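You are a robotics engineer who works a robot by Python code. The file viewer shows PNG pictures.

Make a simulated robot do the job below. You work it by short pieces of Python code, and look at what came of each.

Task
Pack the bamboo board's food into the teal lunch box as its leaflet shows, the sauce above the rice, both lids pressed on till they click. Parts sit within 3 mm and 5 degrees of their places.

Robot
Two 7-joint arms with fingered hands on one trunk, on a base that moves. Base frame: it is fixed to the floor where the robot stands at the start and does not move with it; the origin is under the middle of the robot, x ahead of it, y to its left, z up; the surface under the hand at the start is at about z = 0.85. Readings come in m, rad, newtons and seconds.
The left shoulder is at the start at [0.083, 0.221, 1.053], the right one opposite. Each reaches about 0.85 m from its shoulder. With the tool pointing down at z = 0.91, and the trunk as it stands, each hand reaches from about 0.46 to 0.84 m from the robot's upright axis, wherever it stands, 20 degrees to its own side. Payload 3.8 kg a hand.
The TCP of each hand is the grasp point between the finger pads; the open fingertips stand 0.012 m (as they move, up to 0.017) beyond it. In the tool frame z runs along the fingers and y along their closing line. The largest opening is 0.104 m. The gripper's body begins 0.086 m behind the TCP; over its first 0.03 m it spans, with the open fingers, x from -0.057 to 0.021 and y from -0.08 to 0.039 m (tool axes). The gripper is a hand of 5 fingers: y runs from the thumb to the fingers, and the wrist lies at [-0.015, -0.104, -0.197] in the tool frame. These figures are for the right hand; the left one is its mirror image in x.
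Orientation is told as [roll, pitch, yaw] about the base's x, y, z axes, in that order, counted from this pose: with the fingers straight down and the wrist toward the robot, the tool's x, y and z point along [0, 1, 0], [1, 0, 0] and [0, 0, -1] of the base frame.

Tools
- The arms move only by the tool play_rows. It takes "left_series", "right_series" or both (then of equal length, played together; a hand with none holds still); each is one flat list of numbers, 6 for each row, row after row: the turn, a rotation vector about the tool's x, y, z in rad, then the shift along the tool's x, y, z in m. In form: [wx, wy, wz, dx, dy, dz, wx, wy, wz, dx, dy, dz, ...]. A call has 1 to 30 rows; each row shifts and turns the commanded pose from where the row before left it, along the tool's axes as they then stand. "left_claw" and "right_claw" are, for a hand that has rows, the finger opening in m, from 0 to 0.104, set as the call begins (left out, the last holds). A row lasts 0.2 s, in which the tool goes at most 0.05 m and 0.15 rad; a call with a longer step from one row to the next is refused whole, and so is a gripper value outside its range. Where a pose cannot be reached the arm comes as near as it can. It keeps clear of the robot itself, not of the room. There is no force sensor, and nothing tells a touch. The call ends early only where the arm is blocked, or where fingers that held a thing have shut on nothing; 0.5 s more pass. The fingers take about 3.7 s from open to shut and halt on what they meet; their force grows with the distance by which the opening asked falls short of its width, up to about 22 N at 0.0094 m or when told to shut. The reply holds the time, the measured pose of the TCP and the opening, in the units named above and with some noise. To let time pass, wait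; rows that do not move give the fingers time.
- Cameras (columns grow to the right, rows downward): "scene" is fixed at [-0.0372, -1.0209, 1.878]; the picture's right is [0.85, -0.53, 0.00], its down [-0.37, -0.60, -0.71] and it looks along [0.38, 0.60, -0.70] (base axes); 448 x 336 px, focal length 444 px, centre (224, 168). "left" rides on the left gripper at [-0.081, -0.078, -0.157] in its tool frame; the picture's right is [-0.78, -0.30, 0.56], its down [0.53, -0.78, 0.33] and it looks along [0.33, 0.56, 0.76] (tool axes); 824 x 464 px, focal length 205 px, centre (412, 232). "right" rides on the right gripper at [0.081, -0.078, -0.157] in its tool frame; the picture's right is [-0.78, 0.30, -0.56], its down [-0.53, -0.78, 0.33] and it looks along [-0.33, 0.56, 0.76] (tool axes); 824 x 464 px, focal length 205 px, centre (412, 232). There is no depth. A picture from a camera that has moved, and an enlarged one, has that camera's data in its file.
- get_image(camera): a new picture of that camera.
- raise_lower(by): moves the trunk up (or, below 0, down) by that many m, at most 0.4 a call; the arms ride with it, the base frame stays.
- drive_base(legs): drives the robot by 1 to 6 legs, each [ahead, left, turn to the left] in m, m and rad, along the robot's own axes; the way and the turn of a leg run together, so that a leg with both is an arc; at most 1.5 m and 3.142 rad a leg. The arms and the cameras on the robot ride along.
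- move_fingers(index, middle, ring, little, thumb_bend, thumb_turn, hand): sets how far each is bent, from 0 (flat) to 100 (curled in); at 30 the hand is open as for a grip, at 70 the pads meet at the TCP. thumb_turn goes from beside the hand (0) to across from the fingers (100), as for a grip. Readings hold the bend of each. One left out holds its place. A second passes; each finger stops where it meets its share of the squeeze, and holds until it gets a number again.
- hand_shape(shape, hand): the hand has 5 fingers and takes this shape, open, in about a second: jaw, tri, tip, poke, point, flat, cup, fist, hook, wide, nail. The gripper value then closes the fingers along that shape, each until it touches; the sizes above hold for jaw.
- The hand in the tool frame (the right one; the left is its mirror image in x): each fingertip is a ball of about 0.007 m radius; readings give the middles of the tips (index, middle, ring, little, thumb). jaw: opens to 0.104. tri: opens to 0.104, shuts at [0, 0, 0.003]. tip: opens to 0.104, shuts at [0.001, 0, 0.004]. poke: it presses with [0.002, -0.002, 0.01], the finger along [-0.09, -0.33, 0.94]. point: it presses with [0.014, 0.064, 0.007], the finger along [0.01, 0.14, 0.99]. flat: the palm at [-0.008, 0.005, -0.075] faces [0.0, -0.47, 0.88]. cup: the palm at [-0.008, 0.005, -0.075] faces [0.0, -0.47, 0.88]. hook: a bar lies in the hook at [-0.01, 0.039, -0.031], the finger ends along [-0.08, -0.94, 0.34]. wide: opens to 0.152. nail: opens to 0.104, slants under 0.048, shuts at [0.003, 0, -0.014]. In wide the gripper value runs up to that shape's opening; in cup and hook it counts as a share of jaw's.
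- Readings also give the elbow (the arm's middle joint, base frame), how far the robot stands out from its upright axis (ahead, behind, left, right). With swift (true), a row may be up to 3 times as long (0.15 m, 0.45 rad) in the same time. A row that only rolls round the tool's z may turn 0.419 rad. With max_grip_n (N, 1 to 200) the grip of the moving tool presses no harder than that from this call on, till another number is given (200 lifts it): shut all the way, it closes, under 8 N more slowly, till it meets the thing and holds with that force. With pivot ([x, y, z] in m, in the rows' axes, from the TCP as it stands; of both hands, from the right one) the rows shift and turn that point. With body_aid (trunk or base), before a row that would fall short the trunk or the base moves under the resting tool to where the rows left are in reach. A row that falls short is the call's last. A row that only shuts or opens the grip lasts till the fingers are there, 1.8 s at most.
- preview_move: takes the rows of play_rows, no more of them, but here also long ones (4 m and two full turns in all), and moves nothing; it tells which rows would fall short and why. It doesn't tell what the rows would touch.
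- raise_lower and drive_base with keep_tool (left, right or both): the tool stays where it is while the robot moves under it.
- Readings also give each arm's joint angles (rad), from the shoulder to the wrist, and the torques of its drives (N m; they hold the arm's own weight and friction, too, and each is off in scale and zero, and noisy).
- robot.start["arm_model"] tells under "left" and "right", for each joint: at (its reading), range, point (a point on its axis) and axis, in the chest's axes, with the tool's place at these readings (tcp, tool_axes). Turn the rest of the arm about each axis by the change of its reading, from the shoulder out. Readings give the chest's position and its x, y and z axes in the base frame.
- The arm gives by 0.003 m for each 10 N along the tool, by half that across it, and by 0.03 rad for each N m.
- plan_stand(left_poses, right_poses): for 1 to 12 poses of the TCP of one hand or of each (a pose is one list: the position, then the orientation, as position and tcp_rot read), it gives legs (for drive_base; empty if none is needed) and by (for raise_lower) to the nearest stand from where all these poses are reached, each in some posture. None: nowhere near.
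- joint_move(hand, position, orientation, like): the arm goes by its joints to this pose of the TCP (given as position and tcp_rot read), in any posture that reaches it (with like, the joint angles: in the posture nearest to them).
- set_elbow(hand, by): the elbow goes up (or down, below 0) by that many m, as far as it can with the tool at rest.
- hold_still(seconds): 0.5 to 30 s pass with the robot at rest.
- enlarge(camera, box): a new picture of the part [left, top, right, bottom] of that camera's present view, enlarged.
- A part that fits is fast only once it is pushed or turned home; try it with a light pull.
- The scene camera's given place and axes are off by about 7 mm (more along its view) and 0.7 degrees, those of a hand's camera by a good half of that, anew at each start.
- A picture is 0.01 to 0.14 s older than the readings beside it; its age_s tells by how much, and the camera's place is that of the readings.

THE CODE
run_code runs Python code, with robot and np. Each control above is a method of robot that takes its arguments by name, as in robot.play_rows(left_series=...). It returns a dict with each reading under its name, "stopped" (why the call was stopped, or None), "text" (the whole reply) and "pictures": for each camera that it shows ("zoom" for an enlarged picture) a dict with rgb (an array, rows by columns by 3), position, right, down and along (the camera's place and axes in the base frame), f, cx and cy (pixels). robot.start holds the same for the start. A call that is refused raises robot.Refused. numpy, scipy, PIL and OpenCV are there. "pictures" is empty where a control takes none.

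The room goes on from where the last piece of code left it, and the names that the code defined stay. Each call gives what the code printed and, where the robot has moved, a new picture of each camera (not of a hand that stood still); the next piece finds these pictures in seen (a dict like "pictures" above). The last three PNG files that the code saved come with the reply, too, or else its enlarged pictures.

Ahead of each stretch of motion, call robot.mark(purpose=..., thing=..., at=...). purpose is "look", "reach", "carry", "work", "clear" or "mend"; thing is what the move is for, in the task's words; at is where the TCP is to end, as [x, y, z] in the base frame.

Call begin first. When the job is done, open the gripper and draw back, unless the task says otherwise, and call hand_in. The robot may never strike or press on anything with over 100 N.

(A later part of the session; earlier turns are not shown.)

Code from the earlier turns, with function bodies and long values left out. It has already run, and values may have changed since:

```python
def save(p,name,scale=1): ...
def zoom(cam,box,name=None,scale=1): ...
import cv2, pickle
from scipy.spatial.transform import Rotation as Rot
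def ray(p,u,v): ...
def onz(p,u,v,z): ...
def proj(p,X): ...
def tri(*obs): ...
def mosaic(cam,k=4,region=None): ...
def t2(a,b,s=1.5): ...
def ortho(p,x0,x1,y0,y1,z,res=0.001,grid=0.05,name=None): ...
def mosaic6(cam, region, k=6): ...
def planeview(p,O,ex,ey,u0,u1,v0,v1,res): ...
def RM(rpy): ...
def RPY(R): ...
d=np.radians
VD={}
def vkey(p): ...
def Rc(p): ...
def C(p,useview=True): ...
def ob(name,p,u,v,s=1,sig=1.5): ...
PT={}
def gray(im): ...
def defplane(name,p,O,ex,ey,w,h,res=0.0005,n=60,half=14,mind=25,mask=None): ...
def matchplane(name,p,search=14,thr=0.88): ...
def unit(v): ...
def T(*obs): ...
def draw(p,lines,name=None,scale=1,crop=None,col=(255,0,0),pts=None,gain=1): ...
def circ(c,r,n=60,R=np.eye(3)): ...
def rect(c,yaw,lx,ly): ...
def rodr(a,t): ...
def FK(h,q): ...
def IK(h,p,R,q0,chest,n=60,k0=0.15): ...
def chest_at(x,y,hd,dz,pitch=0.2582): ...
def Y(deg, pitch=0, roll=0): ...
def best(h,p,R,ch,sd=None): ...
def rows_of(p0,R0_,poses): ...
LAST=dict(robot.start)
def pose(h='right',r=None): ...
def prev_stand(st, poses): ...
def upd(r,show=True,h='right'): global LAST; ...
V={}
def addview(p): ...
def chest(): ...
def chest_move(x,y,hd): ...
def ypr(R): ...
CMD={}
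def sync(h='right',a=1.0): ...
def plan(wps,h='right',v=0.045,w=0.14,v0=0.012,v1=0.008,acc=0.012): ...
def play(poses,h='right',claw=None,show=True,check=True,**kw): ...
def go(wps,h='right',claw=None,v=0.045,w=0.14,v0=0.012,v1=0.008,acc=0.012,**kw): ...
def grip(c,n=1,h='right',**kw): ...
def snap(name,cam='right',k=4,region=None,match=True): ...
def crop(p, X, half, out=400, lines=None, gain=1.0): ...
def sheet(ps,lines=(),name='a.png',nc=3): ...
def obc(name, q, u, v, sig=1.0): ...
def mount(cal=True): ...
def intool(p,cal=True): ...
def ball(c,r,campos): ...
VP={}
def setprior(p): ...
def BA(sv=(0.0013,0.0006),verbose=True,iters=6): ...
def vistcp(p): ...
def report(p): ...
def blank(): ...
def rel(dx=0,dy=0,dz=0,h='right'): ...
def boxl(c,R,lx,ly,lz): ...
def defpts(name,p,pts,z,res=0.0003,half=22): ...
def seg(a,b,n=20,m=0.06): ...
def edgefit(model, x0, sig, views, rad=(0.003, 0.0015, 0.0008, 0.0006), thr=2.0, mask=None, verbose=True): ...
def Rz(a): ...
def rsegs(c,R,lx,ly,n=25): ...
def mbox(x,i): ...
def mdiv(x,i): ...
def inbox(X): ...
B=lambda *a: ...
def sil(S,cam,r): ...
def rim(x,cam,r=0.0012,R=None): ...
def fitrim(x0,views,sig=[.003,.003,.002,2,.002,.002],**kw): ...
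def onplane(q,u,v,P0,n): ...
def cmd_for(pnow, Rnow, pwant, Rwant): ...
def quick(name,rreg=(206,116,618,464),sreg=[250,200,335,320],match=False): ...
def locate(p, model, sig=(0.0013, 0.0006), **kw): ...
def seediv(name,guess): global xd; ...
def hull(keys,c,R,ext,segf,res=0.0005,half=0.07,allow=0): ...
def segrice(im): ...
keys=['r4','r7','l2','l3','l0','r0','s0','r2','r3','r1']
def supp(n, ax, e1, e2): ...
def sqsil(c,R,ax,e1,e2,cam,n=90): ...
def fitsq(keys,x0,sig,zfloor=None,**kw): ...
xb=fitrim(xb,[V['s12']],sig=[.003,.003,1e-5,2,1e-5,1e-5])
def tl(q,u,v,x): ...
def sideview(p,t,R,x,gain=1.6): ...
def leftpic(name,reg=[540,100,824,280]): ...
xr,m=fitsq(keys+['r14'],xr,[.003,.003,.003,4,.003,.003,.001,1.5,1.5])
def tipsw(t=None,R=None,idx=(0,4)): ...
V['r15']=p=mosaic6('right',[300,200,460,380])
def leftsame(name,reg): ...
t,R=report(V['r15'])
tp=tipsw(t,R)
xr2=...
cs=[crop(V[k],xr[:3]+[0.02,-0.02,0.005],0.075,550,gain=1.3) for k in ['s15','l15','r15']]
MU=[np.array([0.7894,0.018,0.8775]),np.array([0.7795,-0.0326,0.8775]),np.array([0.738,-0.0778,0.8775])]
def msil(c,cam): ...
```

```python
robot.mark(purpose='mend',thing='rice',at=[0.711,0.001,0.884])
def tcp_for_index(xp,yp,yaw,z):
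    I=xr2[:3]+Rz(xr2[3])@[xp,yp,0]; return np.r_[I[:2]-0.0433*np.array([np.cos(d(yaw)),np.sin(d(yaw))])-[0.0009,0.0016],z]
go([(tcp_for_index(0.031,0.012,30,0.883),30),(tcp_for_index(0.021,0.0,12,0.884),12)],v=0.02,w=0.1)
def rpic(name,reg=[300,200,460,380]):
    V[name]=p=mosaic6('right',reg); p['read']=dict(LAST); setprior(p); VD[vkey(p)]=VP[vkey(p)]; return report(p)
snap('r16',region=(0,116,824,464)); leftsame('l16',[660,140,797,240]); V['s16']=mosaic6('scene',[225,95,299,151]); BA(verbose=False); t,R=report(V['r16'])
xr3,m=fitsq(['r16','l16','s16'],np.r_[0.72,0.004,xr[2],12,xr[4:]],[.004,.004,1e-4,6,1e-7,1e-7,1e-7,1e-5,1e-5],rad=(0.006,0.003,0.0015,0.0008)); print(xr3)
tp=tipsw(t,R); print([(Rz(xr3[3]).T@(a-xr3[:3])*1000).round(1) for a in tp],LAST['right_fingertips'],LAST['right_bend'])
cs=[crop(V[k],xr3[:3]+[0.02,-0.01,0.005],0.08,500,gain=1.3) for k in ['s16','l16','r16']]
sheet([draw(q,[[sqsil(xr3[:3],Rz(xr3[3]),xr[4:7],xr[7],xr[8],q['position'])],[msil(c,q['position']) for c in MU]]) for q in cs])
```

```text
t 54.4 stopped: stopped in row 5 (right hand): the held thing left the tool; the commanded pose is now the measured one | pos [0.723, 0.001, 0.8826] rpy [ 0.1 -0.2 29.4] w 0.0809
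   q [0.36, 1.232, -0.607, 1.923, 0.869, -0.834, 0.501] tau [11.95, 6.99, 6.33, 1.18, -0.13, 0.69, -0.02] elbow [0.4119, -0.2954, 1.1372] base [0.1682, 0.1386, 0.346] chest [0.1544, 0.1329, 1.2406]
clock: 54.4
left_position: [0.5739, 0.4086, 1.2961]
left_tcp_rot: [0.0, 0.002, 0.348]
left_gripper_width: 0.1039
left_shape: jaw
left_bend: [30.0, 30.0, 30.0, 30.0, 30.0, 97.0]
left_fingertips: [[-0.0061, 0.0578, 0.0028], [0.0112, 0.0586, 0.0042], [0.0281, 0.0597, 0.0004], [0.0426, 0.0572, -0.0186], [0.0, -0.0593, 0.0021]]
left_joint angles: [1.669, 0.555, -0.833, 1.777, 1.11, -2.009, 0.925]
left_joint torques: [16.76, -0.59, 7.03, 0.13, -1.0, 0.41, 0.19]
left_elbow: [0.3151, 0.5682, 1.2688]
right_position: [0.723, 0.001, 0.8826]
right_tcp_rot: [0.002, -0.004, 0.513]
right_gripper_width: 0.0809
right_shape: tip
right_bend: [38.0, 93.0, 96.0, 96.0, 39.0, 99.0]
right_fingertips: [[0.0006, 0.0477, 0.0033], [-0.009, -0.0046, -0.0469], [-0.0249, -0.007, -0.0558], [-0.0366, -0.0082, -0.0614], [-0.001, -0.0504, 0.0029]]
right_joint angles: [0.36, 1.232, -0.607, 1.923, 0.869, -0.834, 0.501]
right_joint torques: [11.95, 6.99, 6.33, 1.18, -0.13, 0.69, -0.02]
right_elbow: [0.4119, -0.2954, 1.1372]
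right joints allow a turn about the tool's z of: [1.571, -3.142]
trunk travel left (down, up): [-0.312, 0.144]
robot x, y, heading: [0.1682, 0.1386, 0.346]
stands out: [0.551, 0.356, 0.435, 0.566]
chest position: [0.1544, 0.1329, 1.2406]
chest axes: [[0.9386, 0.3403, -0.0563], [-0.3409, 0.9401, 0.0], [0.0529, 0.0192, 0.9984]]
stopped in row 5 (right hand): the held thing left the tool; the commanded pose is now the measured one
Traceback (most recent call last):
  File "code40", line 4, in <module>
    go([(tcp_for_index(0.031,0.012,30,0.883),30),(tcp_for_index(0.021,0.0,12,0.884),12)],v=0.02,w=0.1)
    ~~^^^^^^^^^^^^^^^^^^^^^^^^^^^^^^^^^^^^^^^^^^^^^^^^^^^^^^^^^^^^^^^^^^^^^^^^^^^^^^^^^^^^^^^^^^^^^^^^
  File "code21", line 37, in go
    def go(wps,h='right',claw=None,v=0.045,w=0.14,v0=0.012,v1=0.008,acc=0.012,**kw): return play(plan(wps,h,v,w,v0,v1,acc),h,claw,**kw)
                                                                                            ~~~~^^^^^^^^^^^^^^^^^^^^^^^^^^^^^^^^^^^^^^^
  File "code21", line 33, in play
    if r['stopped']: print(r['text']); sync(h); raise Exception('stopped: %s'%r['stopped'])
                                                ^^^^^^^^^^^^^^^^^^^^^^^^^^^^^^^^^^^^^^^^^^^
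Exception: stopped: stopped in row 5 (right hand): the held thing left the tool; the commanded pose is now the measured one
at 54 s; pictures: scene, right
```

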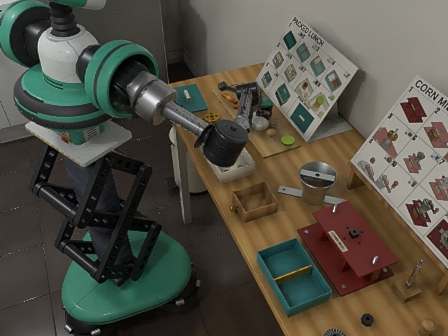

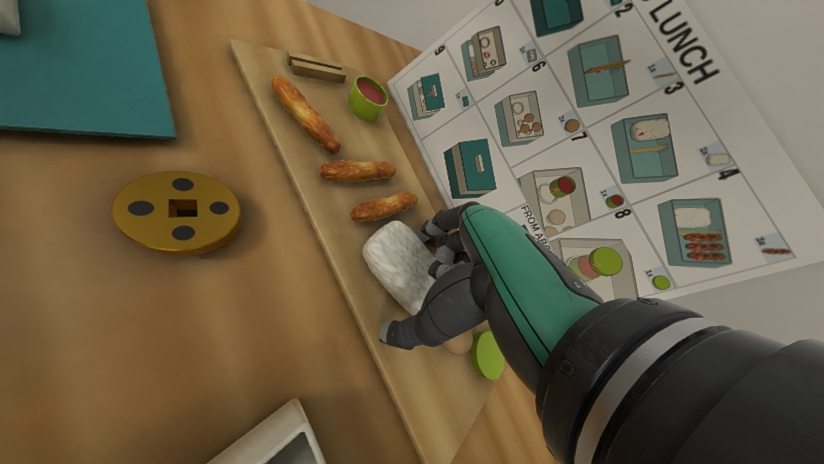

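```python
def rpic(name,reg=[300,200,460,380]):
    V[name]=p=mosaic6('right',reg); p['read']=dict(LAST); setprior(p); VD[vkey(p)]=VP[vkey(p)]; return report(p)
def fitrice(keys,c,yaw,tilt=False,rad=(0.006,0.003,0.0015,0.0008),sz=1e-7,**kw):
    vs=[V[k] for k in keys]; cams=[C(p)['position'] for p in vs]; z0=c[2]
    def RR(x): return Rz(x[3])@Rot.from_euler('xy',x[4:6]*(1 if tilt else 0),degrees=True).as_matrix()
    def m(x,i): return [sqsil([x[0],x[1],x[2] if sz>1e-6 else z0],RR(x),xr[4:7],xr[7],xr[8],cams[i])]
    x=edgefit(m,np.r_[c,yaw,0,0],[.004,.004,max(sz,1e-3),6,5,5],vs,rad=rad,**kw); return x,RR(x)
def rsil(x,Rr,cam): return sqsil(x[:3],Rr,xr[4:7],xr[7],xr[8],cam)
snap('r16',region=(0,116,824,464)); leftsame('l16',[660,140,797,240]); V['s16']=mosaic6('scene',[225,95,299,151]); BA(verbose=False); t,R=report(V['r16'])
xr3,Rr3=fitrice(['r16','l16','s16'],[0.728,0.002,xr[2]],6); print(xr3)
tp=tipsw(t,R); print([(Rr3.T@(a-xr3[:3])*1000).round(1) for a in tp+MU])
cs=[crop(V[k],xr3[:3]+[0.02,-0.01,0.005],0.08,500,gain=1.3) for k in ['s16','l16','r16']]
sheet([draw(q,[[rsil(xr3,Rr3,q['position'])],[msil(c,q['position']) for c in MU]]) for q in cs])
```

```text
r16 {'L': 26, 'G': 4, 'C': 0, 'M': 0, 'D': 0, 'B': 0}
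seen tcp [0.7236 0.0009 0.8828] [29.41 -0.16  0.1 ] | minus cmd [ 0.6 -0.1  0.2] [ 0.02  0.07 -0.01]
fit n [62, 75, 65] of [90, 90, 90] median mm 0.22
[0.7323 0.0061 0.8744 8.7247 0.     0.    ]
[array([35. , 13.6,  5.3]), array([-56.2, -22.5,   5.4]), array([58.2,  3.1,  3.1]), array([ 40.8, -45.4,   3.1]), array([ -7.1, -83.8,   3.1])]
at 54 s; pictures: a.png
```

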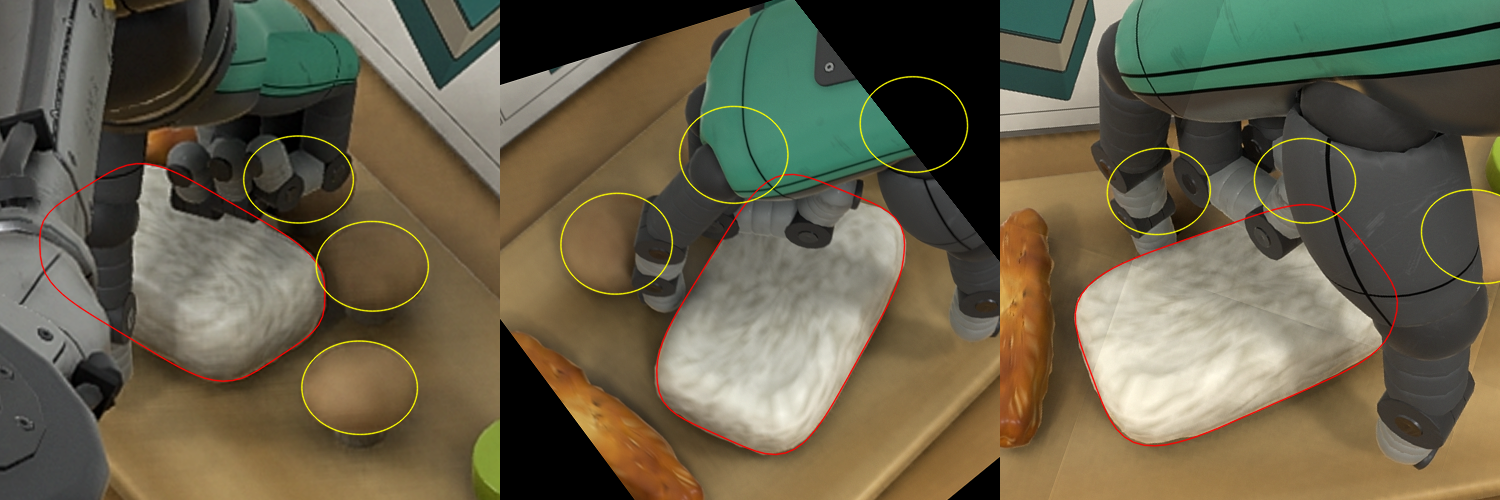

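```python
def tcp_for_index(xp,yp,yaw,z):
    I=xr3[:3]+Rr3@[xp,yp,0]; return np.r_[I[:2]-0.0477*np.array([np.cos(d(yaw)),np.sin(d(yaw))])-[0.0006,0.0],z]
go([(tcp_for_index(0.029,0.007,21,0.883),21),(tcp_for_index(0.023,-0.0005,12,0.883),12)],v=0.015,w=0.08)
t,R=rpic('r17'); leftsame('l17',[660,150,797,228])
xr4,Rr4=fitrice(['r17','l17'],[0.721,0.003,xr[2]],12); print(xr4)
tp=tipsw(t,R); print([(Rr4.T@(a-xr4[:3])*1000).round(1) for a in tp+MU],LAST['right_fingertips'])
cs=[crop(V[k],xr4[:3]+[0.01,0,0.005],0.07,450,gain=1.3) for k in ['l17','r17']]
sheet([draw(q,[[rsil(xr4,Rr4,q['position'])],[msil(c,q['position']) for c in MU]]) for q in cs])
```

```text
t 55.8 stopped: None | pos [0.7084, -0.0002, 0.8842] rpy [ 0.   0.2 11.8] w 0.0838
   q [0.297, 1.197, -0.569, 2.033, 0.599, -1.04, 0.941] tau [12.13, 5.9, 5.6, 1.35, -0.27, 0.29, -0.07] elbow [0.4072, -0.2933, 1.1254] base [0.1683, 0.1386, 0.346] chest [0.1545, 0.1329, 1.2406]
   rows 4 meas-cmd mm [0.5 0.6 1.2] deg [-0.2   0.17 -0.  ]
seen tcp [ 0.7088 -0.0002  0.8834] [11.88  0.19 -0.02] | minus cmd [0.9 0.7 0.4] [-0.12  0.19 -0.02]
fit n [61, 62] of [90, 90] median mm 0.20
[0.7231 0.0006 0.8744 4.8197 0.     0.    ]
[array([34. ,  6.1,  4.8]), array([-64.2,  -6.7,   6.3]), array([67.5, 11.8,  3.1]), array([ 53.4, -37.8,   3.1]), array([  8.3, -79.3,   3.1])] [[-0.0003, 0.0486, 0.0041], [-0.009, -0.0046, -0.0469], [-0.0253, -0.0072, -0.0549], [-0.0366, -0.0082, -0.0614], [-0.001, -0.0504, 0.0029]]
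at 56 s; pictures: scene, right, a.png
```

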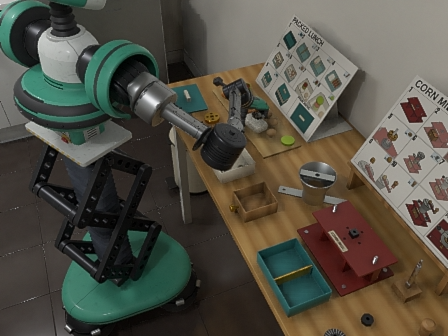

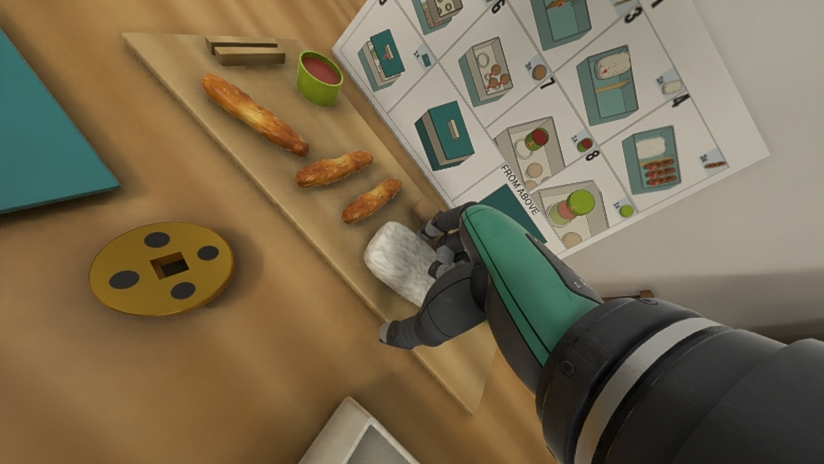

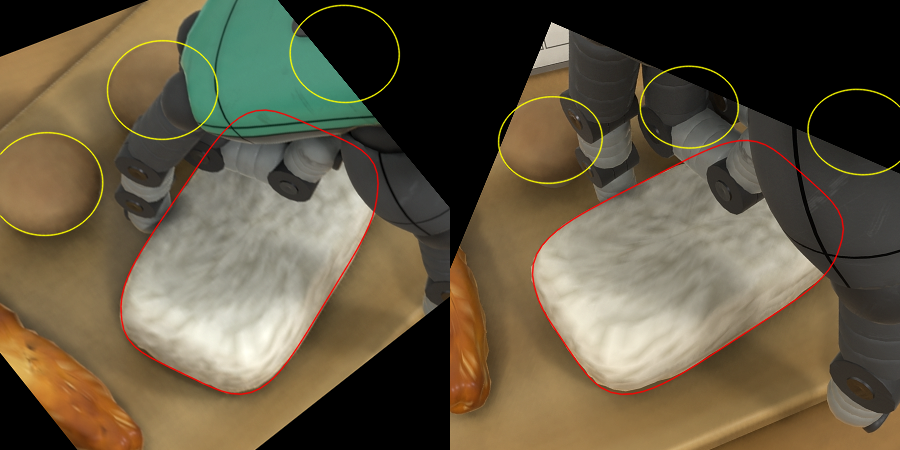

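```python
robot.mark(purpose='reach',thing='rice',at=[0.723,0.0,0.886])
play(plan([([0.7231-0.0007,0.0006-0.0007,0.886],4.8)],v=0.003,w=0.03),claw=0.064)
grip(0.0,max_grip_n=8)
t,R=rpic('r18'); leftsame('l18',[660,150,797,228])
xr5,Rr5=fitrice(['r18','l18'],xr4[:3],xr4[3],rad=(0.003,0.0015,0.0008)); print(xr5)
tp=tipsw(t,R); print([(Rr5.T@(a-xr5[:3])*1000).round(1) for a in tp])
cs=[crop(V[k],xr4[:3]+[0.0,0,0.005],0.07,450,gain=1.3) for k in ['l18','r18']]
sheet([draw(q,[[rsil(xr5,Rr5,q['position'])],[msil(c,q['position']) for c in MU]]) for q in cs])
```

```text
t 57.4 stopped: None | pos [0.7232, 0.0001, 0.8866] rpy [ 0.  -0.1  4.6] w 0.0636
   q [0.346, 1.115, -0.572, 1.993, 0.536, -1.154, 1.016] tau [12.11, 6.25, 6.04, 1.83, -0.55, 0.35, 0.04] elbow [0.4155, -0.2787, 1.1089] base [0.1683, 0.1386, 0.346] chest [0.1545, 0.1329, 1.2406]
   rows 5 meas-cmd mm [0.8 0.2 0.6] deg [-0.16 -0.06  0.  ]
t 58.9 stopped: None | pos [0.7228, -0.0002, 0.8864] rpy [0.  0.1 4.6] w 0.0466
   q [0.344, 1.117, -0.572, 1.995, 0.536, -1.154, 1.018] tau [12.92, 5.63, 6.16, 1.73, -0.49, 0.51, -0.02] elbow [0.4152, -0.2781, 1.1092] base [0.1682, 0.1385, 0.346] chest [0.1546, 0.1328, 1.2406]
   rows 1 meas-cmd mm [ 0.4 -0.1  0.4] deg [-0.16  0.06  0.  ]
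   bend [52.0, 96.0, 98.0, 99.0, 52.0, 100.0] tips [[-0.0013, 0.0304, 0.0038], [-0.0087, -0.0033, -0.0525], [-0.0242, -0.0071, -0.0602], [-0.0361, -0.0082, -0.0654], [-0.0005, -0.0311, 0.0031]]
seen tcp [ 0.7232 -0.0002  0.8865] [ 4.71  0.08 -0.07] | minus cmd [ 0.8 -0.1  0.5] [-0.09  0.08 -0.07]
fit n [41, 52] of [90, 90] median mm 0.18
[ 0.721  -0.0002  0.8744  3.8434  0.      0.    ]
[array([32.6, -1.1,  8.3]), array([-28.9,  -1.2,   9.1])]
at 59 s; pictures: scene, right, a.png
```

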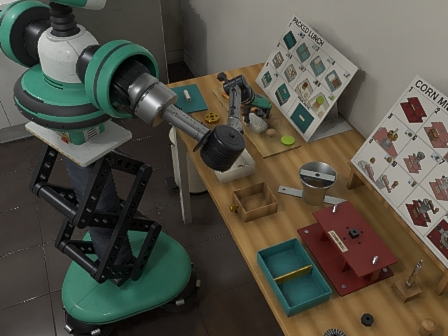

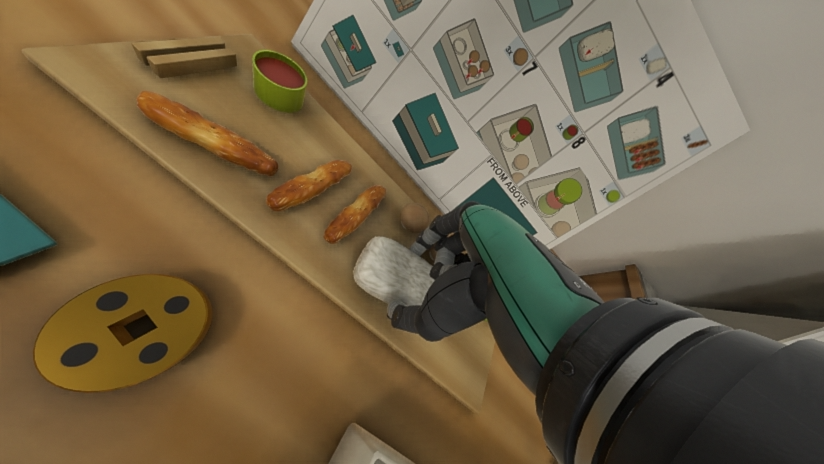

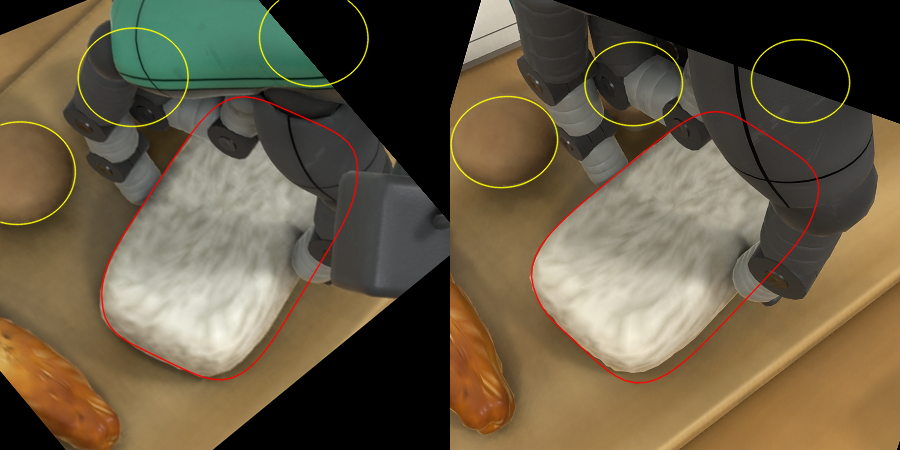

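```python
for n,a,b in [('DIP',(103,168),(129,132)),('PIP',(87,125),(89,72))]:
    X,e=tri((cs[0],*a),(cs[1],*b)); print(n,(R.T@(X-t)*1000).round(1),e)
print('thIP',tl(cs[1],324,279,0.009))
robot.mark(purpose='carry',thing='rice',at=[0.453,-0.526,0.89])
go([(rel(0,0,0.025),None)],claw=0.0,max_grip_n=5,v=0.008,v0=0.003,acc=0.003)
print(LAST['right_fingertips'],LAST['right_bend'])
t,R=rpic('r19'); leftsame('l19',[660,135,797,240]); V['s19']=mosaic6('scene',[215,90,289,146])
cs=[crop(V[k],xr5[:3]+[0.0,0,0.025],0.07,450,gain=1.3) for k in ['s19','l19','r19']]
sheet([draw(q,[[rsil(np.r_[t[:2],xr5[2]+0.025],Rr5,q['position'])]]) for q in cs])
```

```text
DIP [ 3.2 40.4 -4.5] [0.0027, 0.0027]
PIP [ 12.6  39.  -38.8] [0.0015, 0.0015]
thIP [  9.  -40.3 -18. ]
t 60.2 stopped: None | pos [0.7219, -0.0019, 0.9125] rpy [ 0.  -0.1  4.8] w 0.0425
   q [0.365, 1.147, -0.541, 2.033, 0.588, -1.197, 1.005] tau [13.88, 5.74, 6.43, 1.4, -0.55, 0.49, -0.04] elbow [0.4159, -0.283, 1.1168] base [0.1682, 0.1386, 0.346] chest [0.1546, 0.1328, 1.2406]
   rows 4 meas-cmd mm [-0.5 -1.8  1.5] deg [-0.04 -0.06  0.  ]
[[0.0003, 0.0294, 0.0033], [-0.0087, -0.0033, -0.058], [-0.0258, -0.0048, -0.0653], [-0.0361, -0.0062, -0.07], [0.0001, -0.0296, 0.003]] [53.0, 100.0, 100.0, 100.0, 54.0, 100.0]
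seen tcp [ 0.723  -0.0015  0.9116] [ 4.75 -0.01  0.  ] | minus cmd [ 0.6 -1.4  0.6] [-0.05 -0.01  0.  ]
at 60 s; pictures: scene, right, a.png
```

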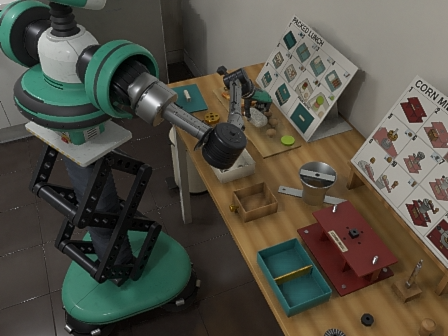

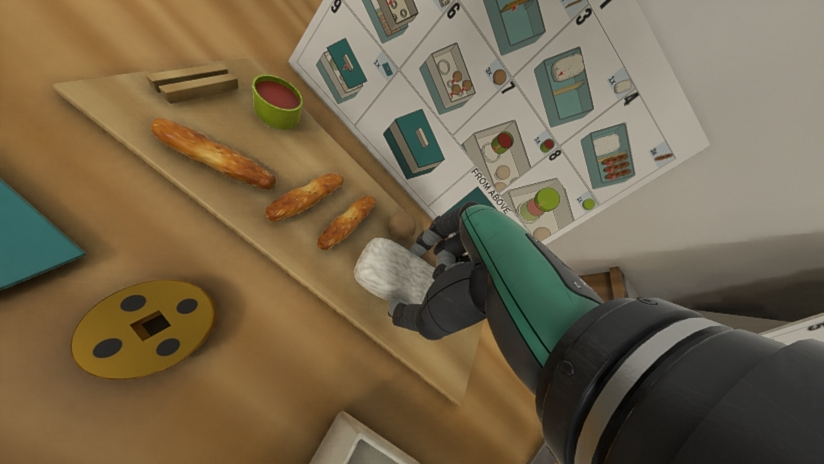

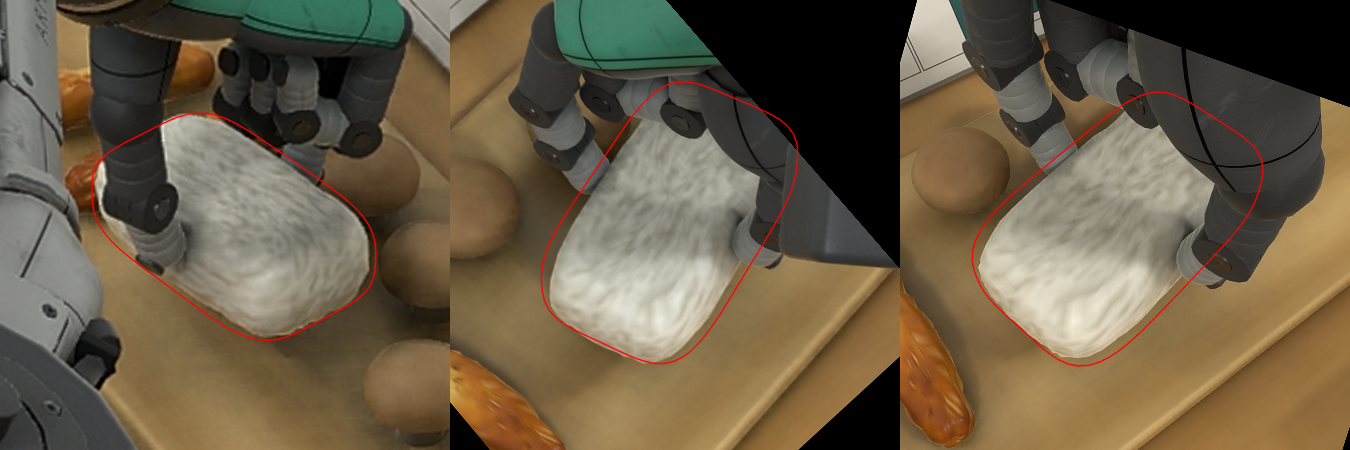

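```python
pr=B(0,0.0445,0)
go([([0.715,-0.03,0.965],2),([0.665,-0.2,1.0],-32),([0.56,-0.41,0.995],-70),([pr[0]-0.001,pr[1]+0.001,0.93],-99.05)])
print(LAST['right_fingertips'],LAST['right_bend'])
quick('20'); t,R=locate(V['r20'],lambda o: rim(xb,o))
tp=tipsw(t,R); print([(inbox(a)*1000).round(1) for a in tp])
cs=[crop(V[k],t+[0.0,0,-0.01],0.08,600,gain=1.3) for k in ['s20','r20']]
sheet([draw(q,[[rsil(t-[0,0,0.012],Rz(-99.05),q['position'])]]) for q in cs])
```

```text
t 61.0 stopped: stopped in row 2 (right hand): the held thing left the tool; the commanded pose is now the measured one | pos [0.7207, -0.0141, 0.9439] rpy [0.1 0.1 3.7] w 0.0219
   q [0.363, 1.227, -0.482, 2.091, 0.672, -1.23, 1.018] tau [12.59, 5.83, 6.28, 0.98, -0.43, 0.35, -0.07] elbow [0.416, -0.2929, 1.1407] base [0.1682, 0.1385, 0.346] chest [0.154, 0.1327, 1.2406]
clock: 61.0
left_position: [0.5735, 0.4084, 1.2963]
left_tcp_rot: [0.0, 0.002, 0.348]
left_gripper_width: 0.1039
left_shape: jaw
left_bend: [30.0, 30.0, 30.0, 30.0, 30.0, 97.0]
left_fingertips: [[-0.0061, 0.0578, 0.0028], [0.0112, 0.0586, 0.0042], [0.0281, 0.0597, 0.0004], [0.0426, 0.0572, -0.0186], [0.0, -0.0593, 0.0021]]
left_joint angles: [1.669, 0.557, -0.833, 1.777, 1.11, -2.009, 0.925]
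left_joint torques: [15.87, -0.59, 7.12, -0.04, -0.92, 0.4, 0.09]
left_elbow: [0.3151, 0.5682, 1.2688]
right_position: [0.7207, -0.0141, 0.9439]
right_tcp_rot: [0.001, 0.001, 0.064]
right_gripper_width: 0.0219
right_shape: tip
right_bend: [61.0, 93.0, 95.0, 96.0, 62.0, 100.0]
right_fingertips: [[0.0003, 0.0182, 0.0037], [-0.0086, -0.0038, -0.048], [-0.0251, -0.0078, -0.0563], [-0.0356, -0.0077, -0.0627], [0.0, -0.0182, 0.003]]
right_joint angles: [0.363, 1.227, -0.482, 2.091, 0.672, -1.23, 1.018]
right_joint torques: [12.59, 5.83, 6.28, 0.98, -0.43, 0.35, -0.07]
right_elbow: [0.416, -0.2929, 1.1407]
right joints allow a turn about the tool's z of: [2.094, -3.665]
trunk travel left (down, up): [-0.312, 0.144]
robot x, y, heading: [0.1682, 0.1385, 0.346]
stands out: [0.551, 0.356, 0.434, 0.568]
chest position: [0.154, 0.1327, 1.2406]
chest axes: [[0.9386, 0.3404, -0.0559], [-0.3409, 0.9401, 0.0001], [0.0526, 0.019, 0.9984]]
stopped in row 2 (right hand): the held thing left the tool; the commanded pose is now the measured one
Traceback (most recent call last):
  File "code45", line 2, in <module>
    go([([0.715,-0.03,0.965],2),([0.665,-0.2,1.0],-32),([0.56,-0.41,0.995],-70),([pr[0]-0.001,pr[1]+0.001,0.93],-99.05)])
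    ~~^^^^^^^^^^^^^^^^^^^^^^^^^^^^^^^^^^^^^^^^^^^^^^^^^^^^^^^^^^^^^^^^^^^^^^^^^^^^^^^^^^^^^^^^^^^^^^^^^^^^^^^^^^^^^^^^^^^
  File "code21", line 37, in go
    def go(wps,h='right',claw=None,v=0.045,w=0.14,v0=0.012,v1=0.008,acc=0.012,**kw): return play(plan(wps,h,v,w,v0,v1,acc),h,claw,**kw)
                                                                                            ~~~~^^^^^^^^^^^^^^^^^^^^^^^^^^^^^^^^^^^^^^^
  File "code21", line 33, in play
    if r['stopped']: print(r['text']); sync(h); raise Exception('stopped: %s'%r['stopped'])
                                                ^^^^^^^^^^^^^^^^^^^^^^^^^^^^^^^^^^^^^^^^^^^
Exception: stopped: stopped in row 2 (right hand): the held thing left the tool; the commanded pose is now the measured one
at 61 s; pictures: scene, right
```

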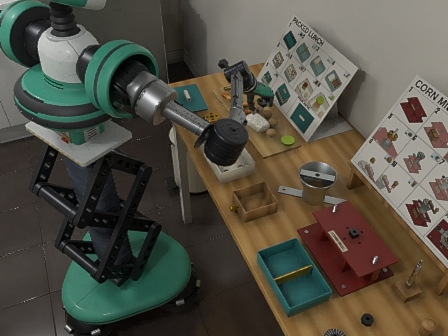

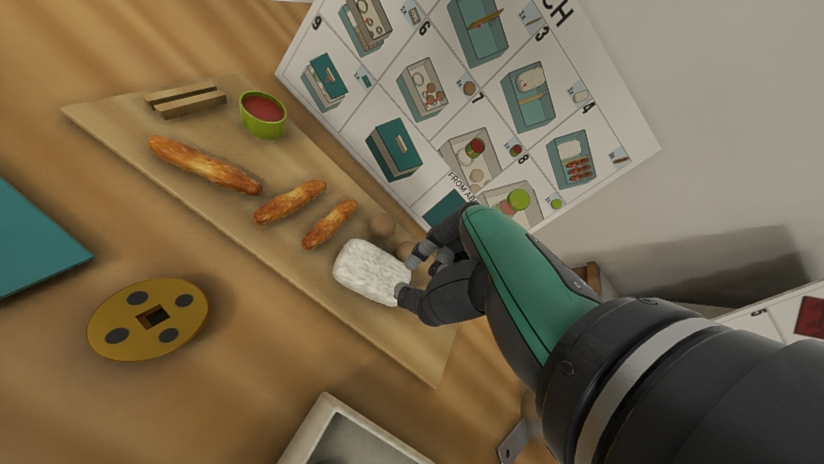

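```python
snap('r21',region=(0,116,824,464)); leftsame('l21',[660,140,797,240]); V['s21']=mosaic6('scene',[225,95,299,151]); BA(verbose=False); t,R=report(V['r21'])
xr6,Rr6=fitrice(['r21','l21','s21'],[0.723,0.0,xr[2]],4); print(xr6)
x,m=fitsq(['r21','l21','s21'],np.r_[xr6[:4],xr[4:]],[.003,.003,.001,4,.003,.003,.001,.5,.5]); print('rice',x)
print([(Rr6.T@(a-xr6[:3])*1000).round(1) for a in MU])
cs=[crop(V[k],xr6[:3]+[0.01,-0.01,0.005],0.07,500,gain=1.3) for k in ['s21','l21','r21']]
sheet([draw(q,[[rsil(xr6,Rr6,q['position'])],[msil(c,q['position']) for c in MU]]) for q in cs])
```

```text
r21 {'L': 15, 'G': 4, 'C': 0, 'M': 2, 'D': 0, 'B': 0}
seen tcp [ 0.7199 -0.0136  0.9428] [3.69 0.06 0.01] | minus cmd [-0.8  0.5 -1.1] [ 0.03  0.   -0.05]
fit n [66, 50, 72] of [90, 90, 90] median mm 0.37
[ 0.7298 -0.0025  0.8744  5.0128  0.      0.    ]
fit n [75, 70, 85] of [90, 90, 90] median mm 0.13
rice [ 0.7308 -0.0031  0.8744  4.301   0.0279  0.0467  0.0182  4.5119  3.1512]
[array([61.1, 15.2,  3.1]), array([ 46.8, -34.3,   3.1]), array([  1.5, -75.7,   3.1])]
at 62 s; pictures: a.png
```

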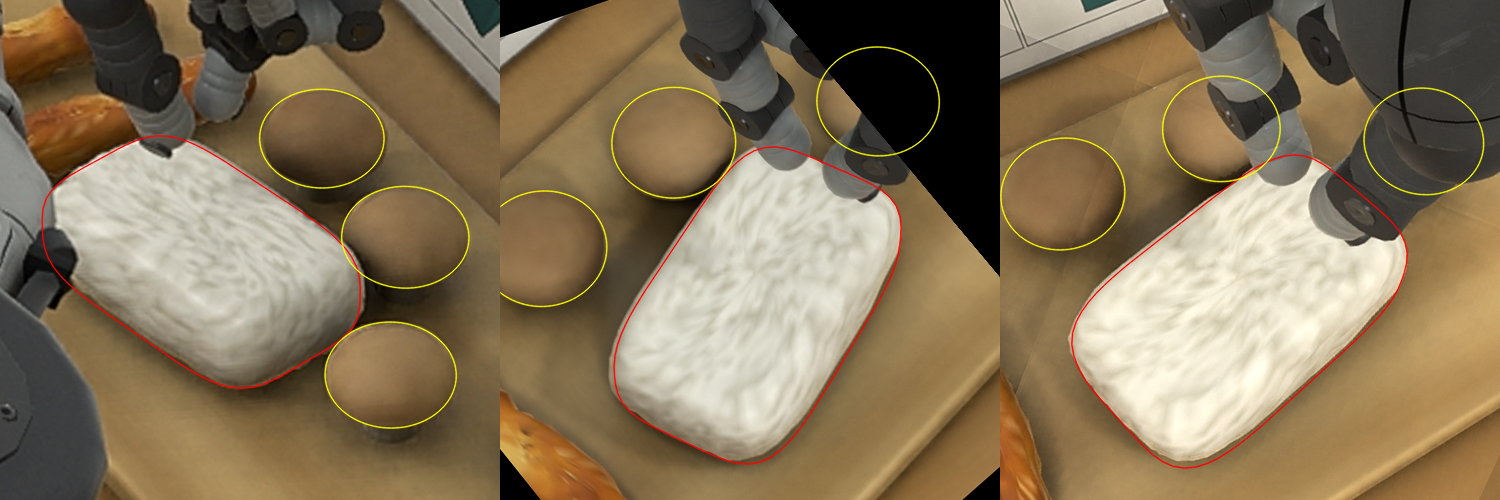

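```python
robot.mark(purpose='mend',thing='rice',at=[0.727,-0.003,0.8755])
upd(robot.hand_shape(shape='tri',hand='right'),False)
CMD['right']=(0.3*CMD['right'][0]+0.7*t,CMD['right'][1])
xr6=np.r_[0.7308,-0.0031,0.8744,4.3]; Rr6=Rz(4.3)
g=xr6[:3]+Rr6@[-0.0035,0,0]
play(plan([([g[0],g[1],0.906],4.3)],v=0.0055,v0=0.0055,v1=0.0055),claw=0.064)
print(LAST['right_fingertips'],LAST['right_bend'])
t,R=rpic('r22'); tp=tipsw(t,R,(0,1,4)); print([(Rr6.T@(a-xr6[:3])*1000).round(1) for a in tp])
q=crop(V['r22'],xr6[:3]+[0.0,0,0.01],0.07,500,gain=1.2); draw(q,[[rsil(xr6,Rr6,q['position'])],[msil(c,q['position']) for c in MU]],'a.png');
```

```text
t 65.0 stopped: None | pos [0.7269, -0.0033, 0.9083] rpy [-0.1  0.1  4.2] w 0.0647
   q [0.363, 1.133, -0.539, 2.011, 0.581, -1.192, 0.998] tau [13.08, 5.92, 6.16, 1.7, -0.61, 0.46, 0.01] elbow [0.4147, -0.2827, 1.1147] base [0.1682, 0.1386, 0.346] chest [0.1546, 0.1329, 1.2406]
   rows 8 meas-cmd mm [-0.4  0.1  2.3] deg [-0.06  0.11 -0.06]
[[0.0093, 0.039, 0.0048], [-0.009, 0.0393, 0.0035], [-0.0256, -0.0065, -0.0549], [-0.0356, -0.0077, -0.0627], [0.0009, -0.039, 0.003]] [45.0, 45.0, 95.0, 96.0, 46.0, 99.0]
seen tcp [ 0.7273 -0.0032  0.9077] [ 4.2   0.1  -0.03] | minus cmd [-0.   0.1  1.7] [-0.1   0.1  -0.03]
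[array([35.5,  9.4, 28.5]), array([35.7, -8.9, 29.8]), array([-42.5,   1.1,  30.4])]
at 65 s; pictures: scene, right, a.png
```

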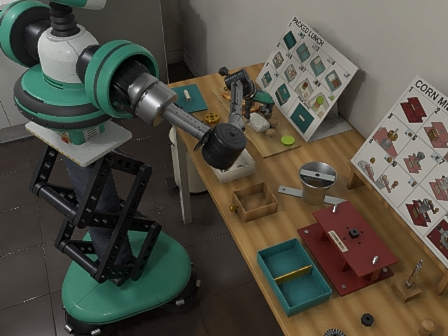

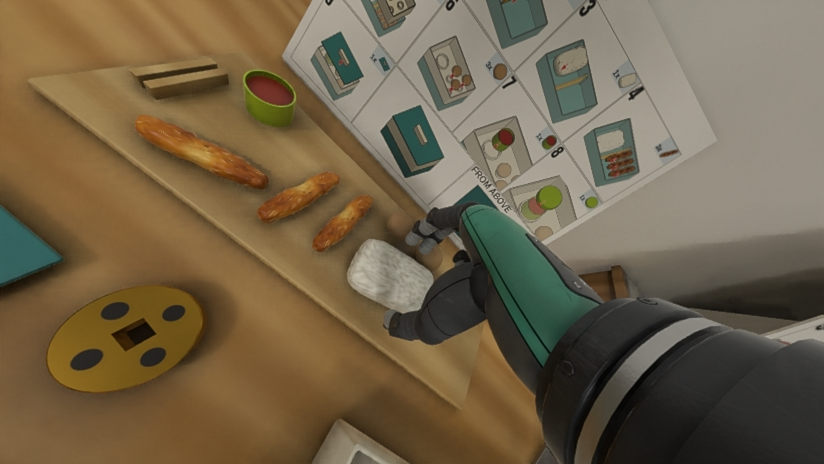

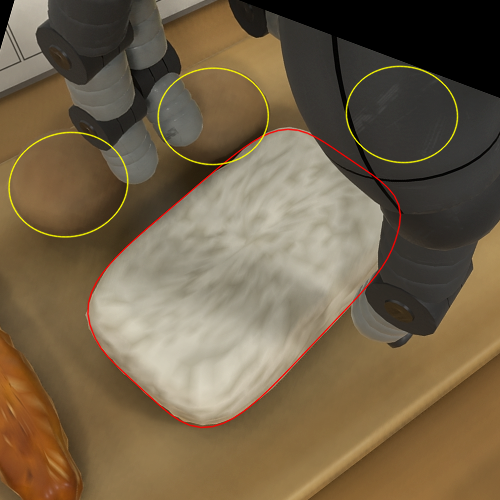

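```python
go([(rel(-0.0008,-0.0003,-0.02),None),(rel(-0.0012,-0.0003,-0.0315),None)],v=0.01)
grip(0.0,max_grip_n=8)
robot.mark(purpose='carry',thing='rice',at=[0.453,-0.526,0.89])
rpic('r23',[330,215,467,320])
go([(rel(-0.002,0,0.01),None)],v=0.005,v0=0.003,acc=0.003); print(LAST['right_fingertips'])
rpic('r24',[330,215,467,320])
upd(robot.hold_still(seconds=1.5)); print(LAST['right_fingertips'])
t,R=rpic('r25',[330,215,467,320]); V['s25']=mosaic6('scene',[215,90,289,146])
ims=[cv2.resize(V[k]['rgb'][60:620,80:640],(450,450)) for k in ['r23','r24','r25']]
for im in ims: im[::50]=[255,0,0]; im[:,::50]=[255,0,0]
sheet(ims+[crop(V['s25'],t,0.07,450,gain=1.3)['rgb']],nc=4)
```

```text
t 66.2 stopped: None | pos [0.7262, -0.0039, 0.8756] rpy [-0.1  0.1  4.2] w 0.0647
   q [0.323, 1.101, -0.565, 1.969, 0.515, -1.134, 1.016] tau [12.86, 5.61, 5.98, 1.87, -0.54, 0.39, -0.01] elbow [0.4097, -0.2764, 1.1045] base [0.1683, 0.1386, 0.346] chest [0.1546, 0.1329, 1.2406]
   rows 4 meas-cmd mm [ 0.1 -0.2  1.1] deg [-0.06  0.11 -0.06]
t 67.7 stopped: None | pos [0.7261, -0.0037, 0.8754] rpy [-0.1  0.   4.2] w 0.0481
   q [0.323, 1.101, -0.567, 1.969, 0.513, -1.134, 1.018] tau [12.53, 6.18, 6.07, 1.91, -0.41, 0.43, 0.01] elbow [0.4097, -0.2764, 1.1045] base [0.1683, 0.1386, 0.346] chest [0.1545, 0.1329, 1.2406]
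   rows 1 meas-cmd mm [-0.  -0.   0.9] deg [-0.06  0.   -0.06]
   bend [50.0, 50.0, 98.0, 100.0, 53.0, 100.0] tips [[0.0085, 0.0318, 0.0042], [-0.0093, 0.0333, 0.0038], [-0.0253, -0.0068, -0.0603], [-0.0371, -0.0076, -0.0663], [0.0001, -0.028, 0.0037]]
seen tcp [ 0.7257 -0.0032  0.8756] [ 4.25 -0.   -0.  ] | minus cmd [-0.4  0.4  1.1] [-0.05 -0.   -0.  ]
t 68.8 stopped: None | pos [0.7238, -0.0042, 0.8853] rpy [-0.1  0.   4.2] w 0.0436
   q [0.328, 1.114, -0.555, 1.991, 0.531, -1.154, 1.016] tau [13.64, 5.61, 6.66, 1.63, -0.49, 0.43, -0.04] elbow [0.4144, -0.278, 1.1067] base [0.1682, 0.1386, 0.346] chest [0.1546, 0.1328, 1.2406]
   rows 3 meas-cmd mm [-0.3 -0.5  0.8] deg [-0.06  0.   -0.06]
[[0.009, 0.0295, 0.0041], [-0.0091, 0.0296, 0.0029], [-0.0246, -0.0051, -0.0655], [-0.037, -0.0063, -0.0707], [0.0003, -0.026, 0.002]]
seen tcp [ 0.7237 -0.0031  0.8854] [ 4.25  0.   -0.02] | minus cmd [-0.4  0.6  0.9] [-0.05  0.   -0.02]
t 70.3 stopped: None | pos [0.7236, -0.0044, 0.885] rpy [-0.1  0.   4.2] w 0.0434
   q [0.326, 1.115, -0.555, 1.991, 0.531, -1.152, 1.018] tau [13.13, 5.9, 6.68, 1.83, -0.57, 0.52, 0.0] elbow [0.4144, -0.278, 1.1067] base [0.1682, 0.1386, 0.346] chest [0.1546, 0.1329, 1.2406]
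[[0.009, 0.0295, 0.0041], [-0.0091, 0.0296, 0.0029], [-0.0246, -0.0051, -0.0655], [-0.037, -0.0063, -0.0707], [0.0003, -0.026, 0.002]]
seen tcp [ 0.7235 -0.0033  0.8851] [ 4.25  0.01 -0.02] | minus cmd [-0.6  0.4  0.6] [-0.05  0.01 -0.02]
at 70 s; pictures: scene, right, a.png
```

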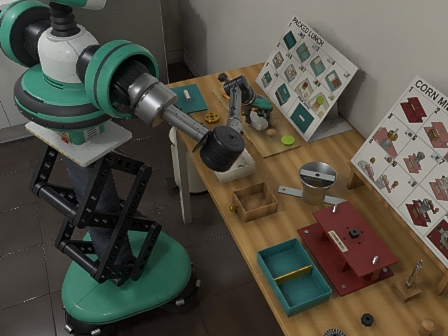

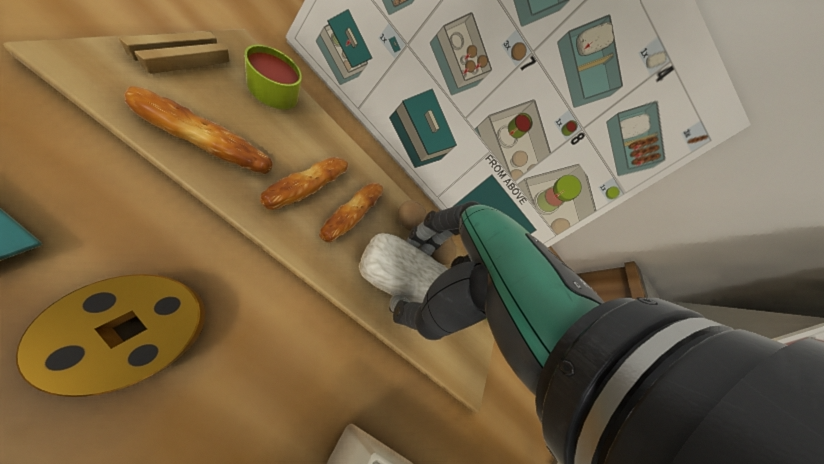

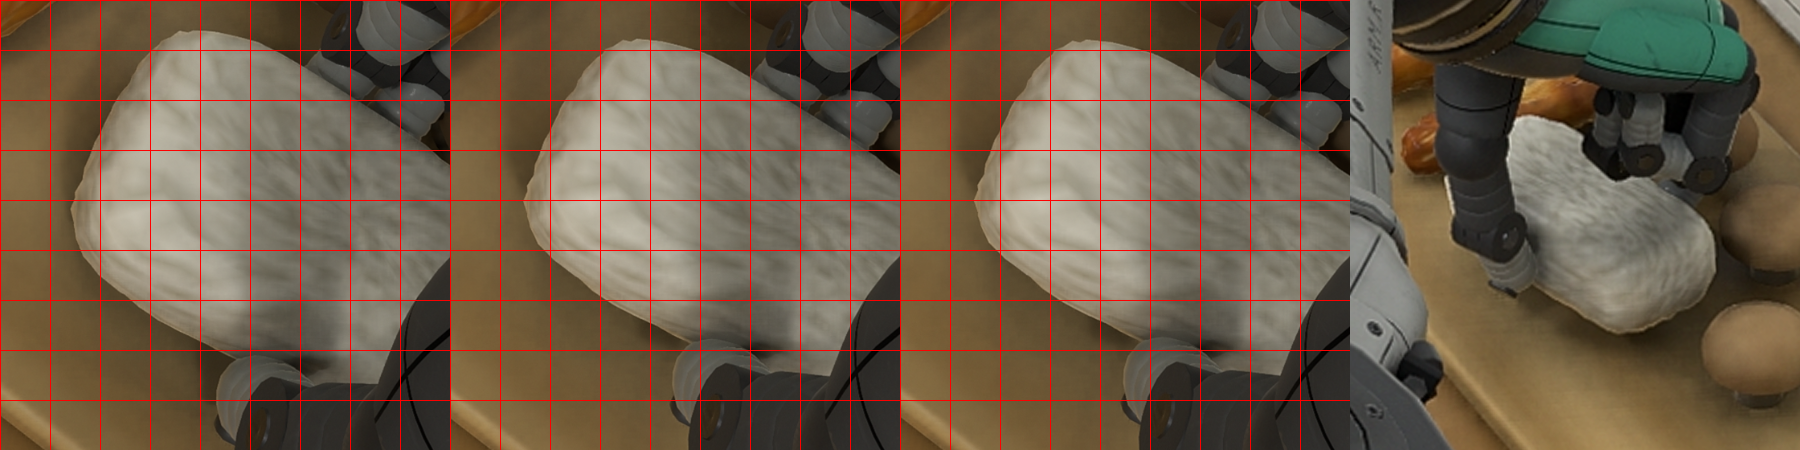

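```python
pr=B(0,0.0445,0)
go([([0.722,-0.006,0.92],4),([0.712,-0.04,0.97],-1),([0.665,-0.2,0.995],-32),([0.56,-0.41,0.985],-70),([pr[0],pr[1]+0.001,0.918],-99.05)],v=0.04,w=0.125,v0=0.008,v1=0.006,acc=0.007)
print(LAST['right_fingertips'],LAST['right_bend'])
quick('26'); t,R=locate(V['r26'],lambda o: rim(xb,o))
tp=tipsw(t,R,(0,1,4)); print([(inbox(a)*1000).round(1) for a in tp])
x,m=fitsq(['r26','s26'],np.r_[t+R@[0,0.002,0.001],-99,0.022,xr[5:]],[.003,.003,.002,4,.003,.001,.001,.5,.5]); print('rice',x,inbox(x[:3]))
cs=[crop(V[k],t+[0.0,0,-0.01],0.08,600,gain=1.3) for k in ['r26','s26']]
sheet([draw(q,[m(x,i)]) for i,q in enumerate(cs)])
```

```text
t 75.0 stopped: None | pos [0.4511, -0.5262, 0.9182] rpy [  0.1  -0.2 -99. ] w 0.0432
   q [0.511, 2.238, -1.592, 1.843, 1.148, -0.712, 2.211] tau [-1.24, 10.38, 2.83, -3.04, -0.45, -0.48, 0.04] elbow [0.2868, -0.316, 1.383] base [0.1683, 0.1386, 0.346] chest [0.1541, 0.1317, 1.2407]
   rows 21 meas-cmd mm [-1.8 -0.6  0.2] deg [ 0.04 -0.23  0.11]
[[0.009, 0.0295, 0.0041], [-0.0091, 0.0296, 0.0029], [-0.0243, -0.0033, -0.0643], [-0.037, -0.0063, -0.0707], [0.0003, -0.026, 0.002]] [53.0, 53.0, 100.0, 100.0, 54.0, 100.0]
fit n [97] of [120] median mm 0.04
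seen tcp [ 0.4534 -0.5267  0.9191] [-98.99  -0.22   0.18] | minus cmd [ 0.5 -1.1  1.1] [ 0.06 -0.22  0.18]
[array([ 9.6, 14.9, 19.5]), array([-8.5, 14.8, 20.6]), array([ 0.8, 70.4, 21.3])]
fit n [63, 53] of [90, 90] median mm 0.15
rice [  0.453   -0.5289   0.9177 -97.837    0.0236   0.0467   0.0181   4.3916
   2.8349] [0.0005 0.0423 0.022 ]
at 75 s; pictures: scene, right, z.png, a.png
```

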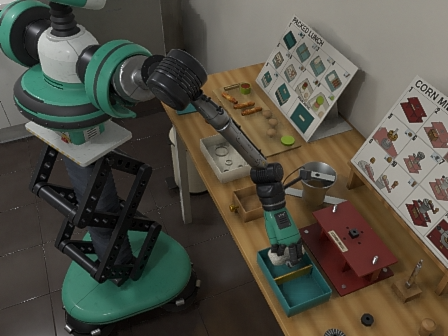

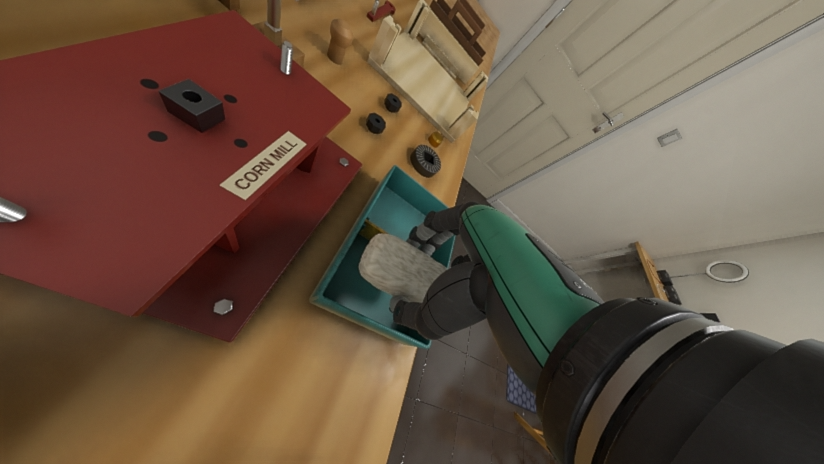

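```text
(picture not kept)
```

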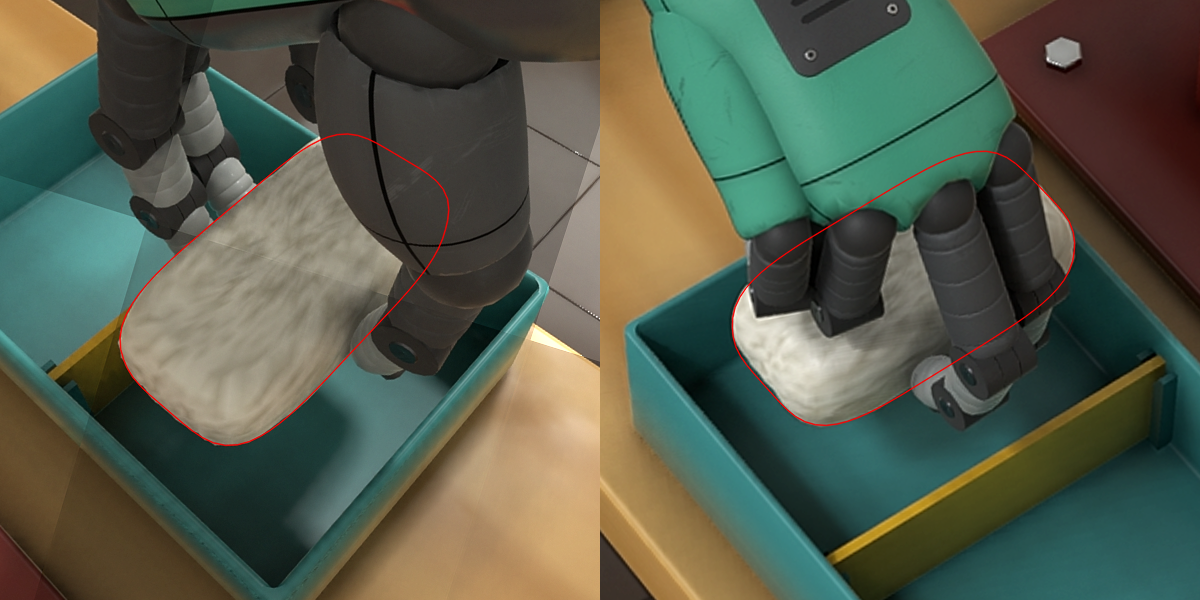

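```python
Pl=np.array([PT[n] for n in PT if n.startswith('#L')]); cL=np.median(Pl,0)
for it in range(3):
    nL=np.linalg.svd(Pl-Pl.mean(0))[2][2]; e=(Pl-Pl.mean(0))@nL; Pl=Pl[np.abs(e)<2.5*e.std()]
O=PT['leafTL']-nL*((PT['leafTL']-Pl.mean(0))@nL); lex=unit(np.cross(nL,[0,0,1])); lex*=-np.sign(lex[1]); ley=np.cross(nL,lex); ley*=-np.sign(ley[2])
ims=[np.clip(planeview(C(V['r14']),O,lex,ley,u0,u0+0.095,0.052,0.127,0.0001)[:750,:950]*1.35,0,255).astype(np.uint8) for u0 in (0.214,0.316)]
sheet(ims)
```

```text
at 75 s; pictures: a.png
```

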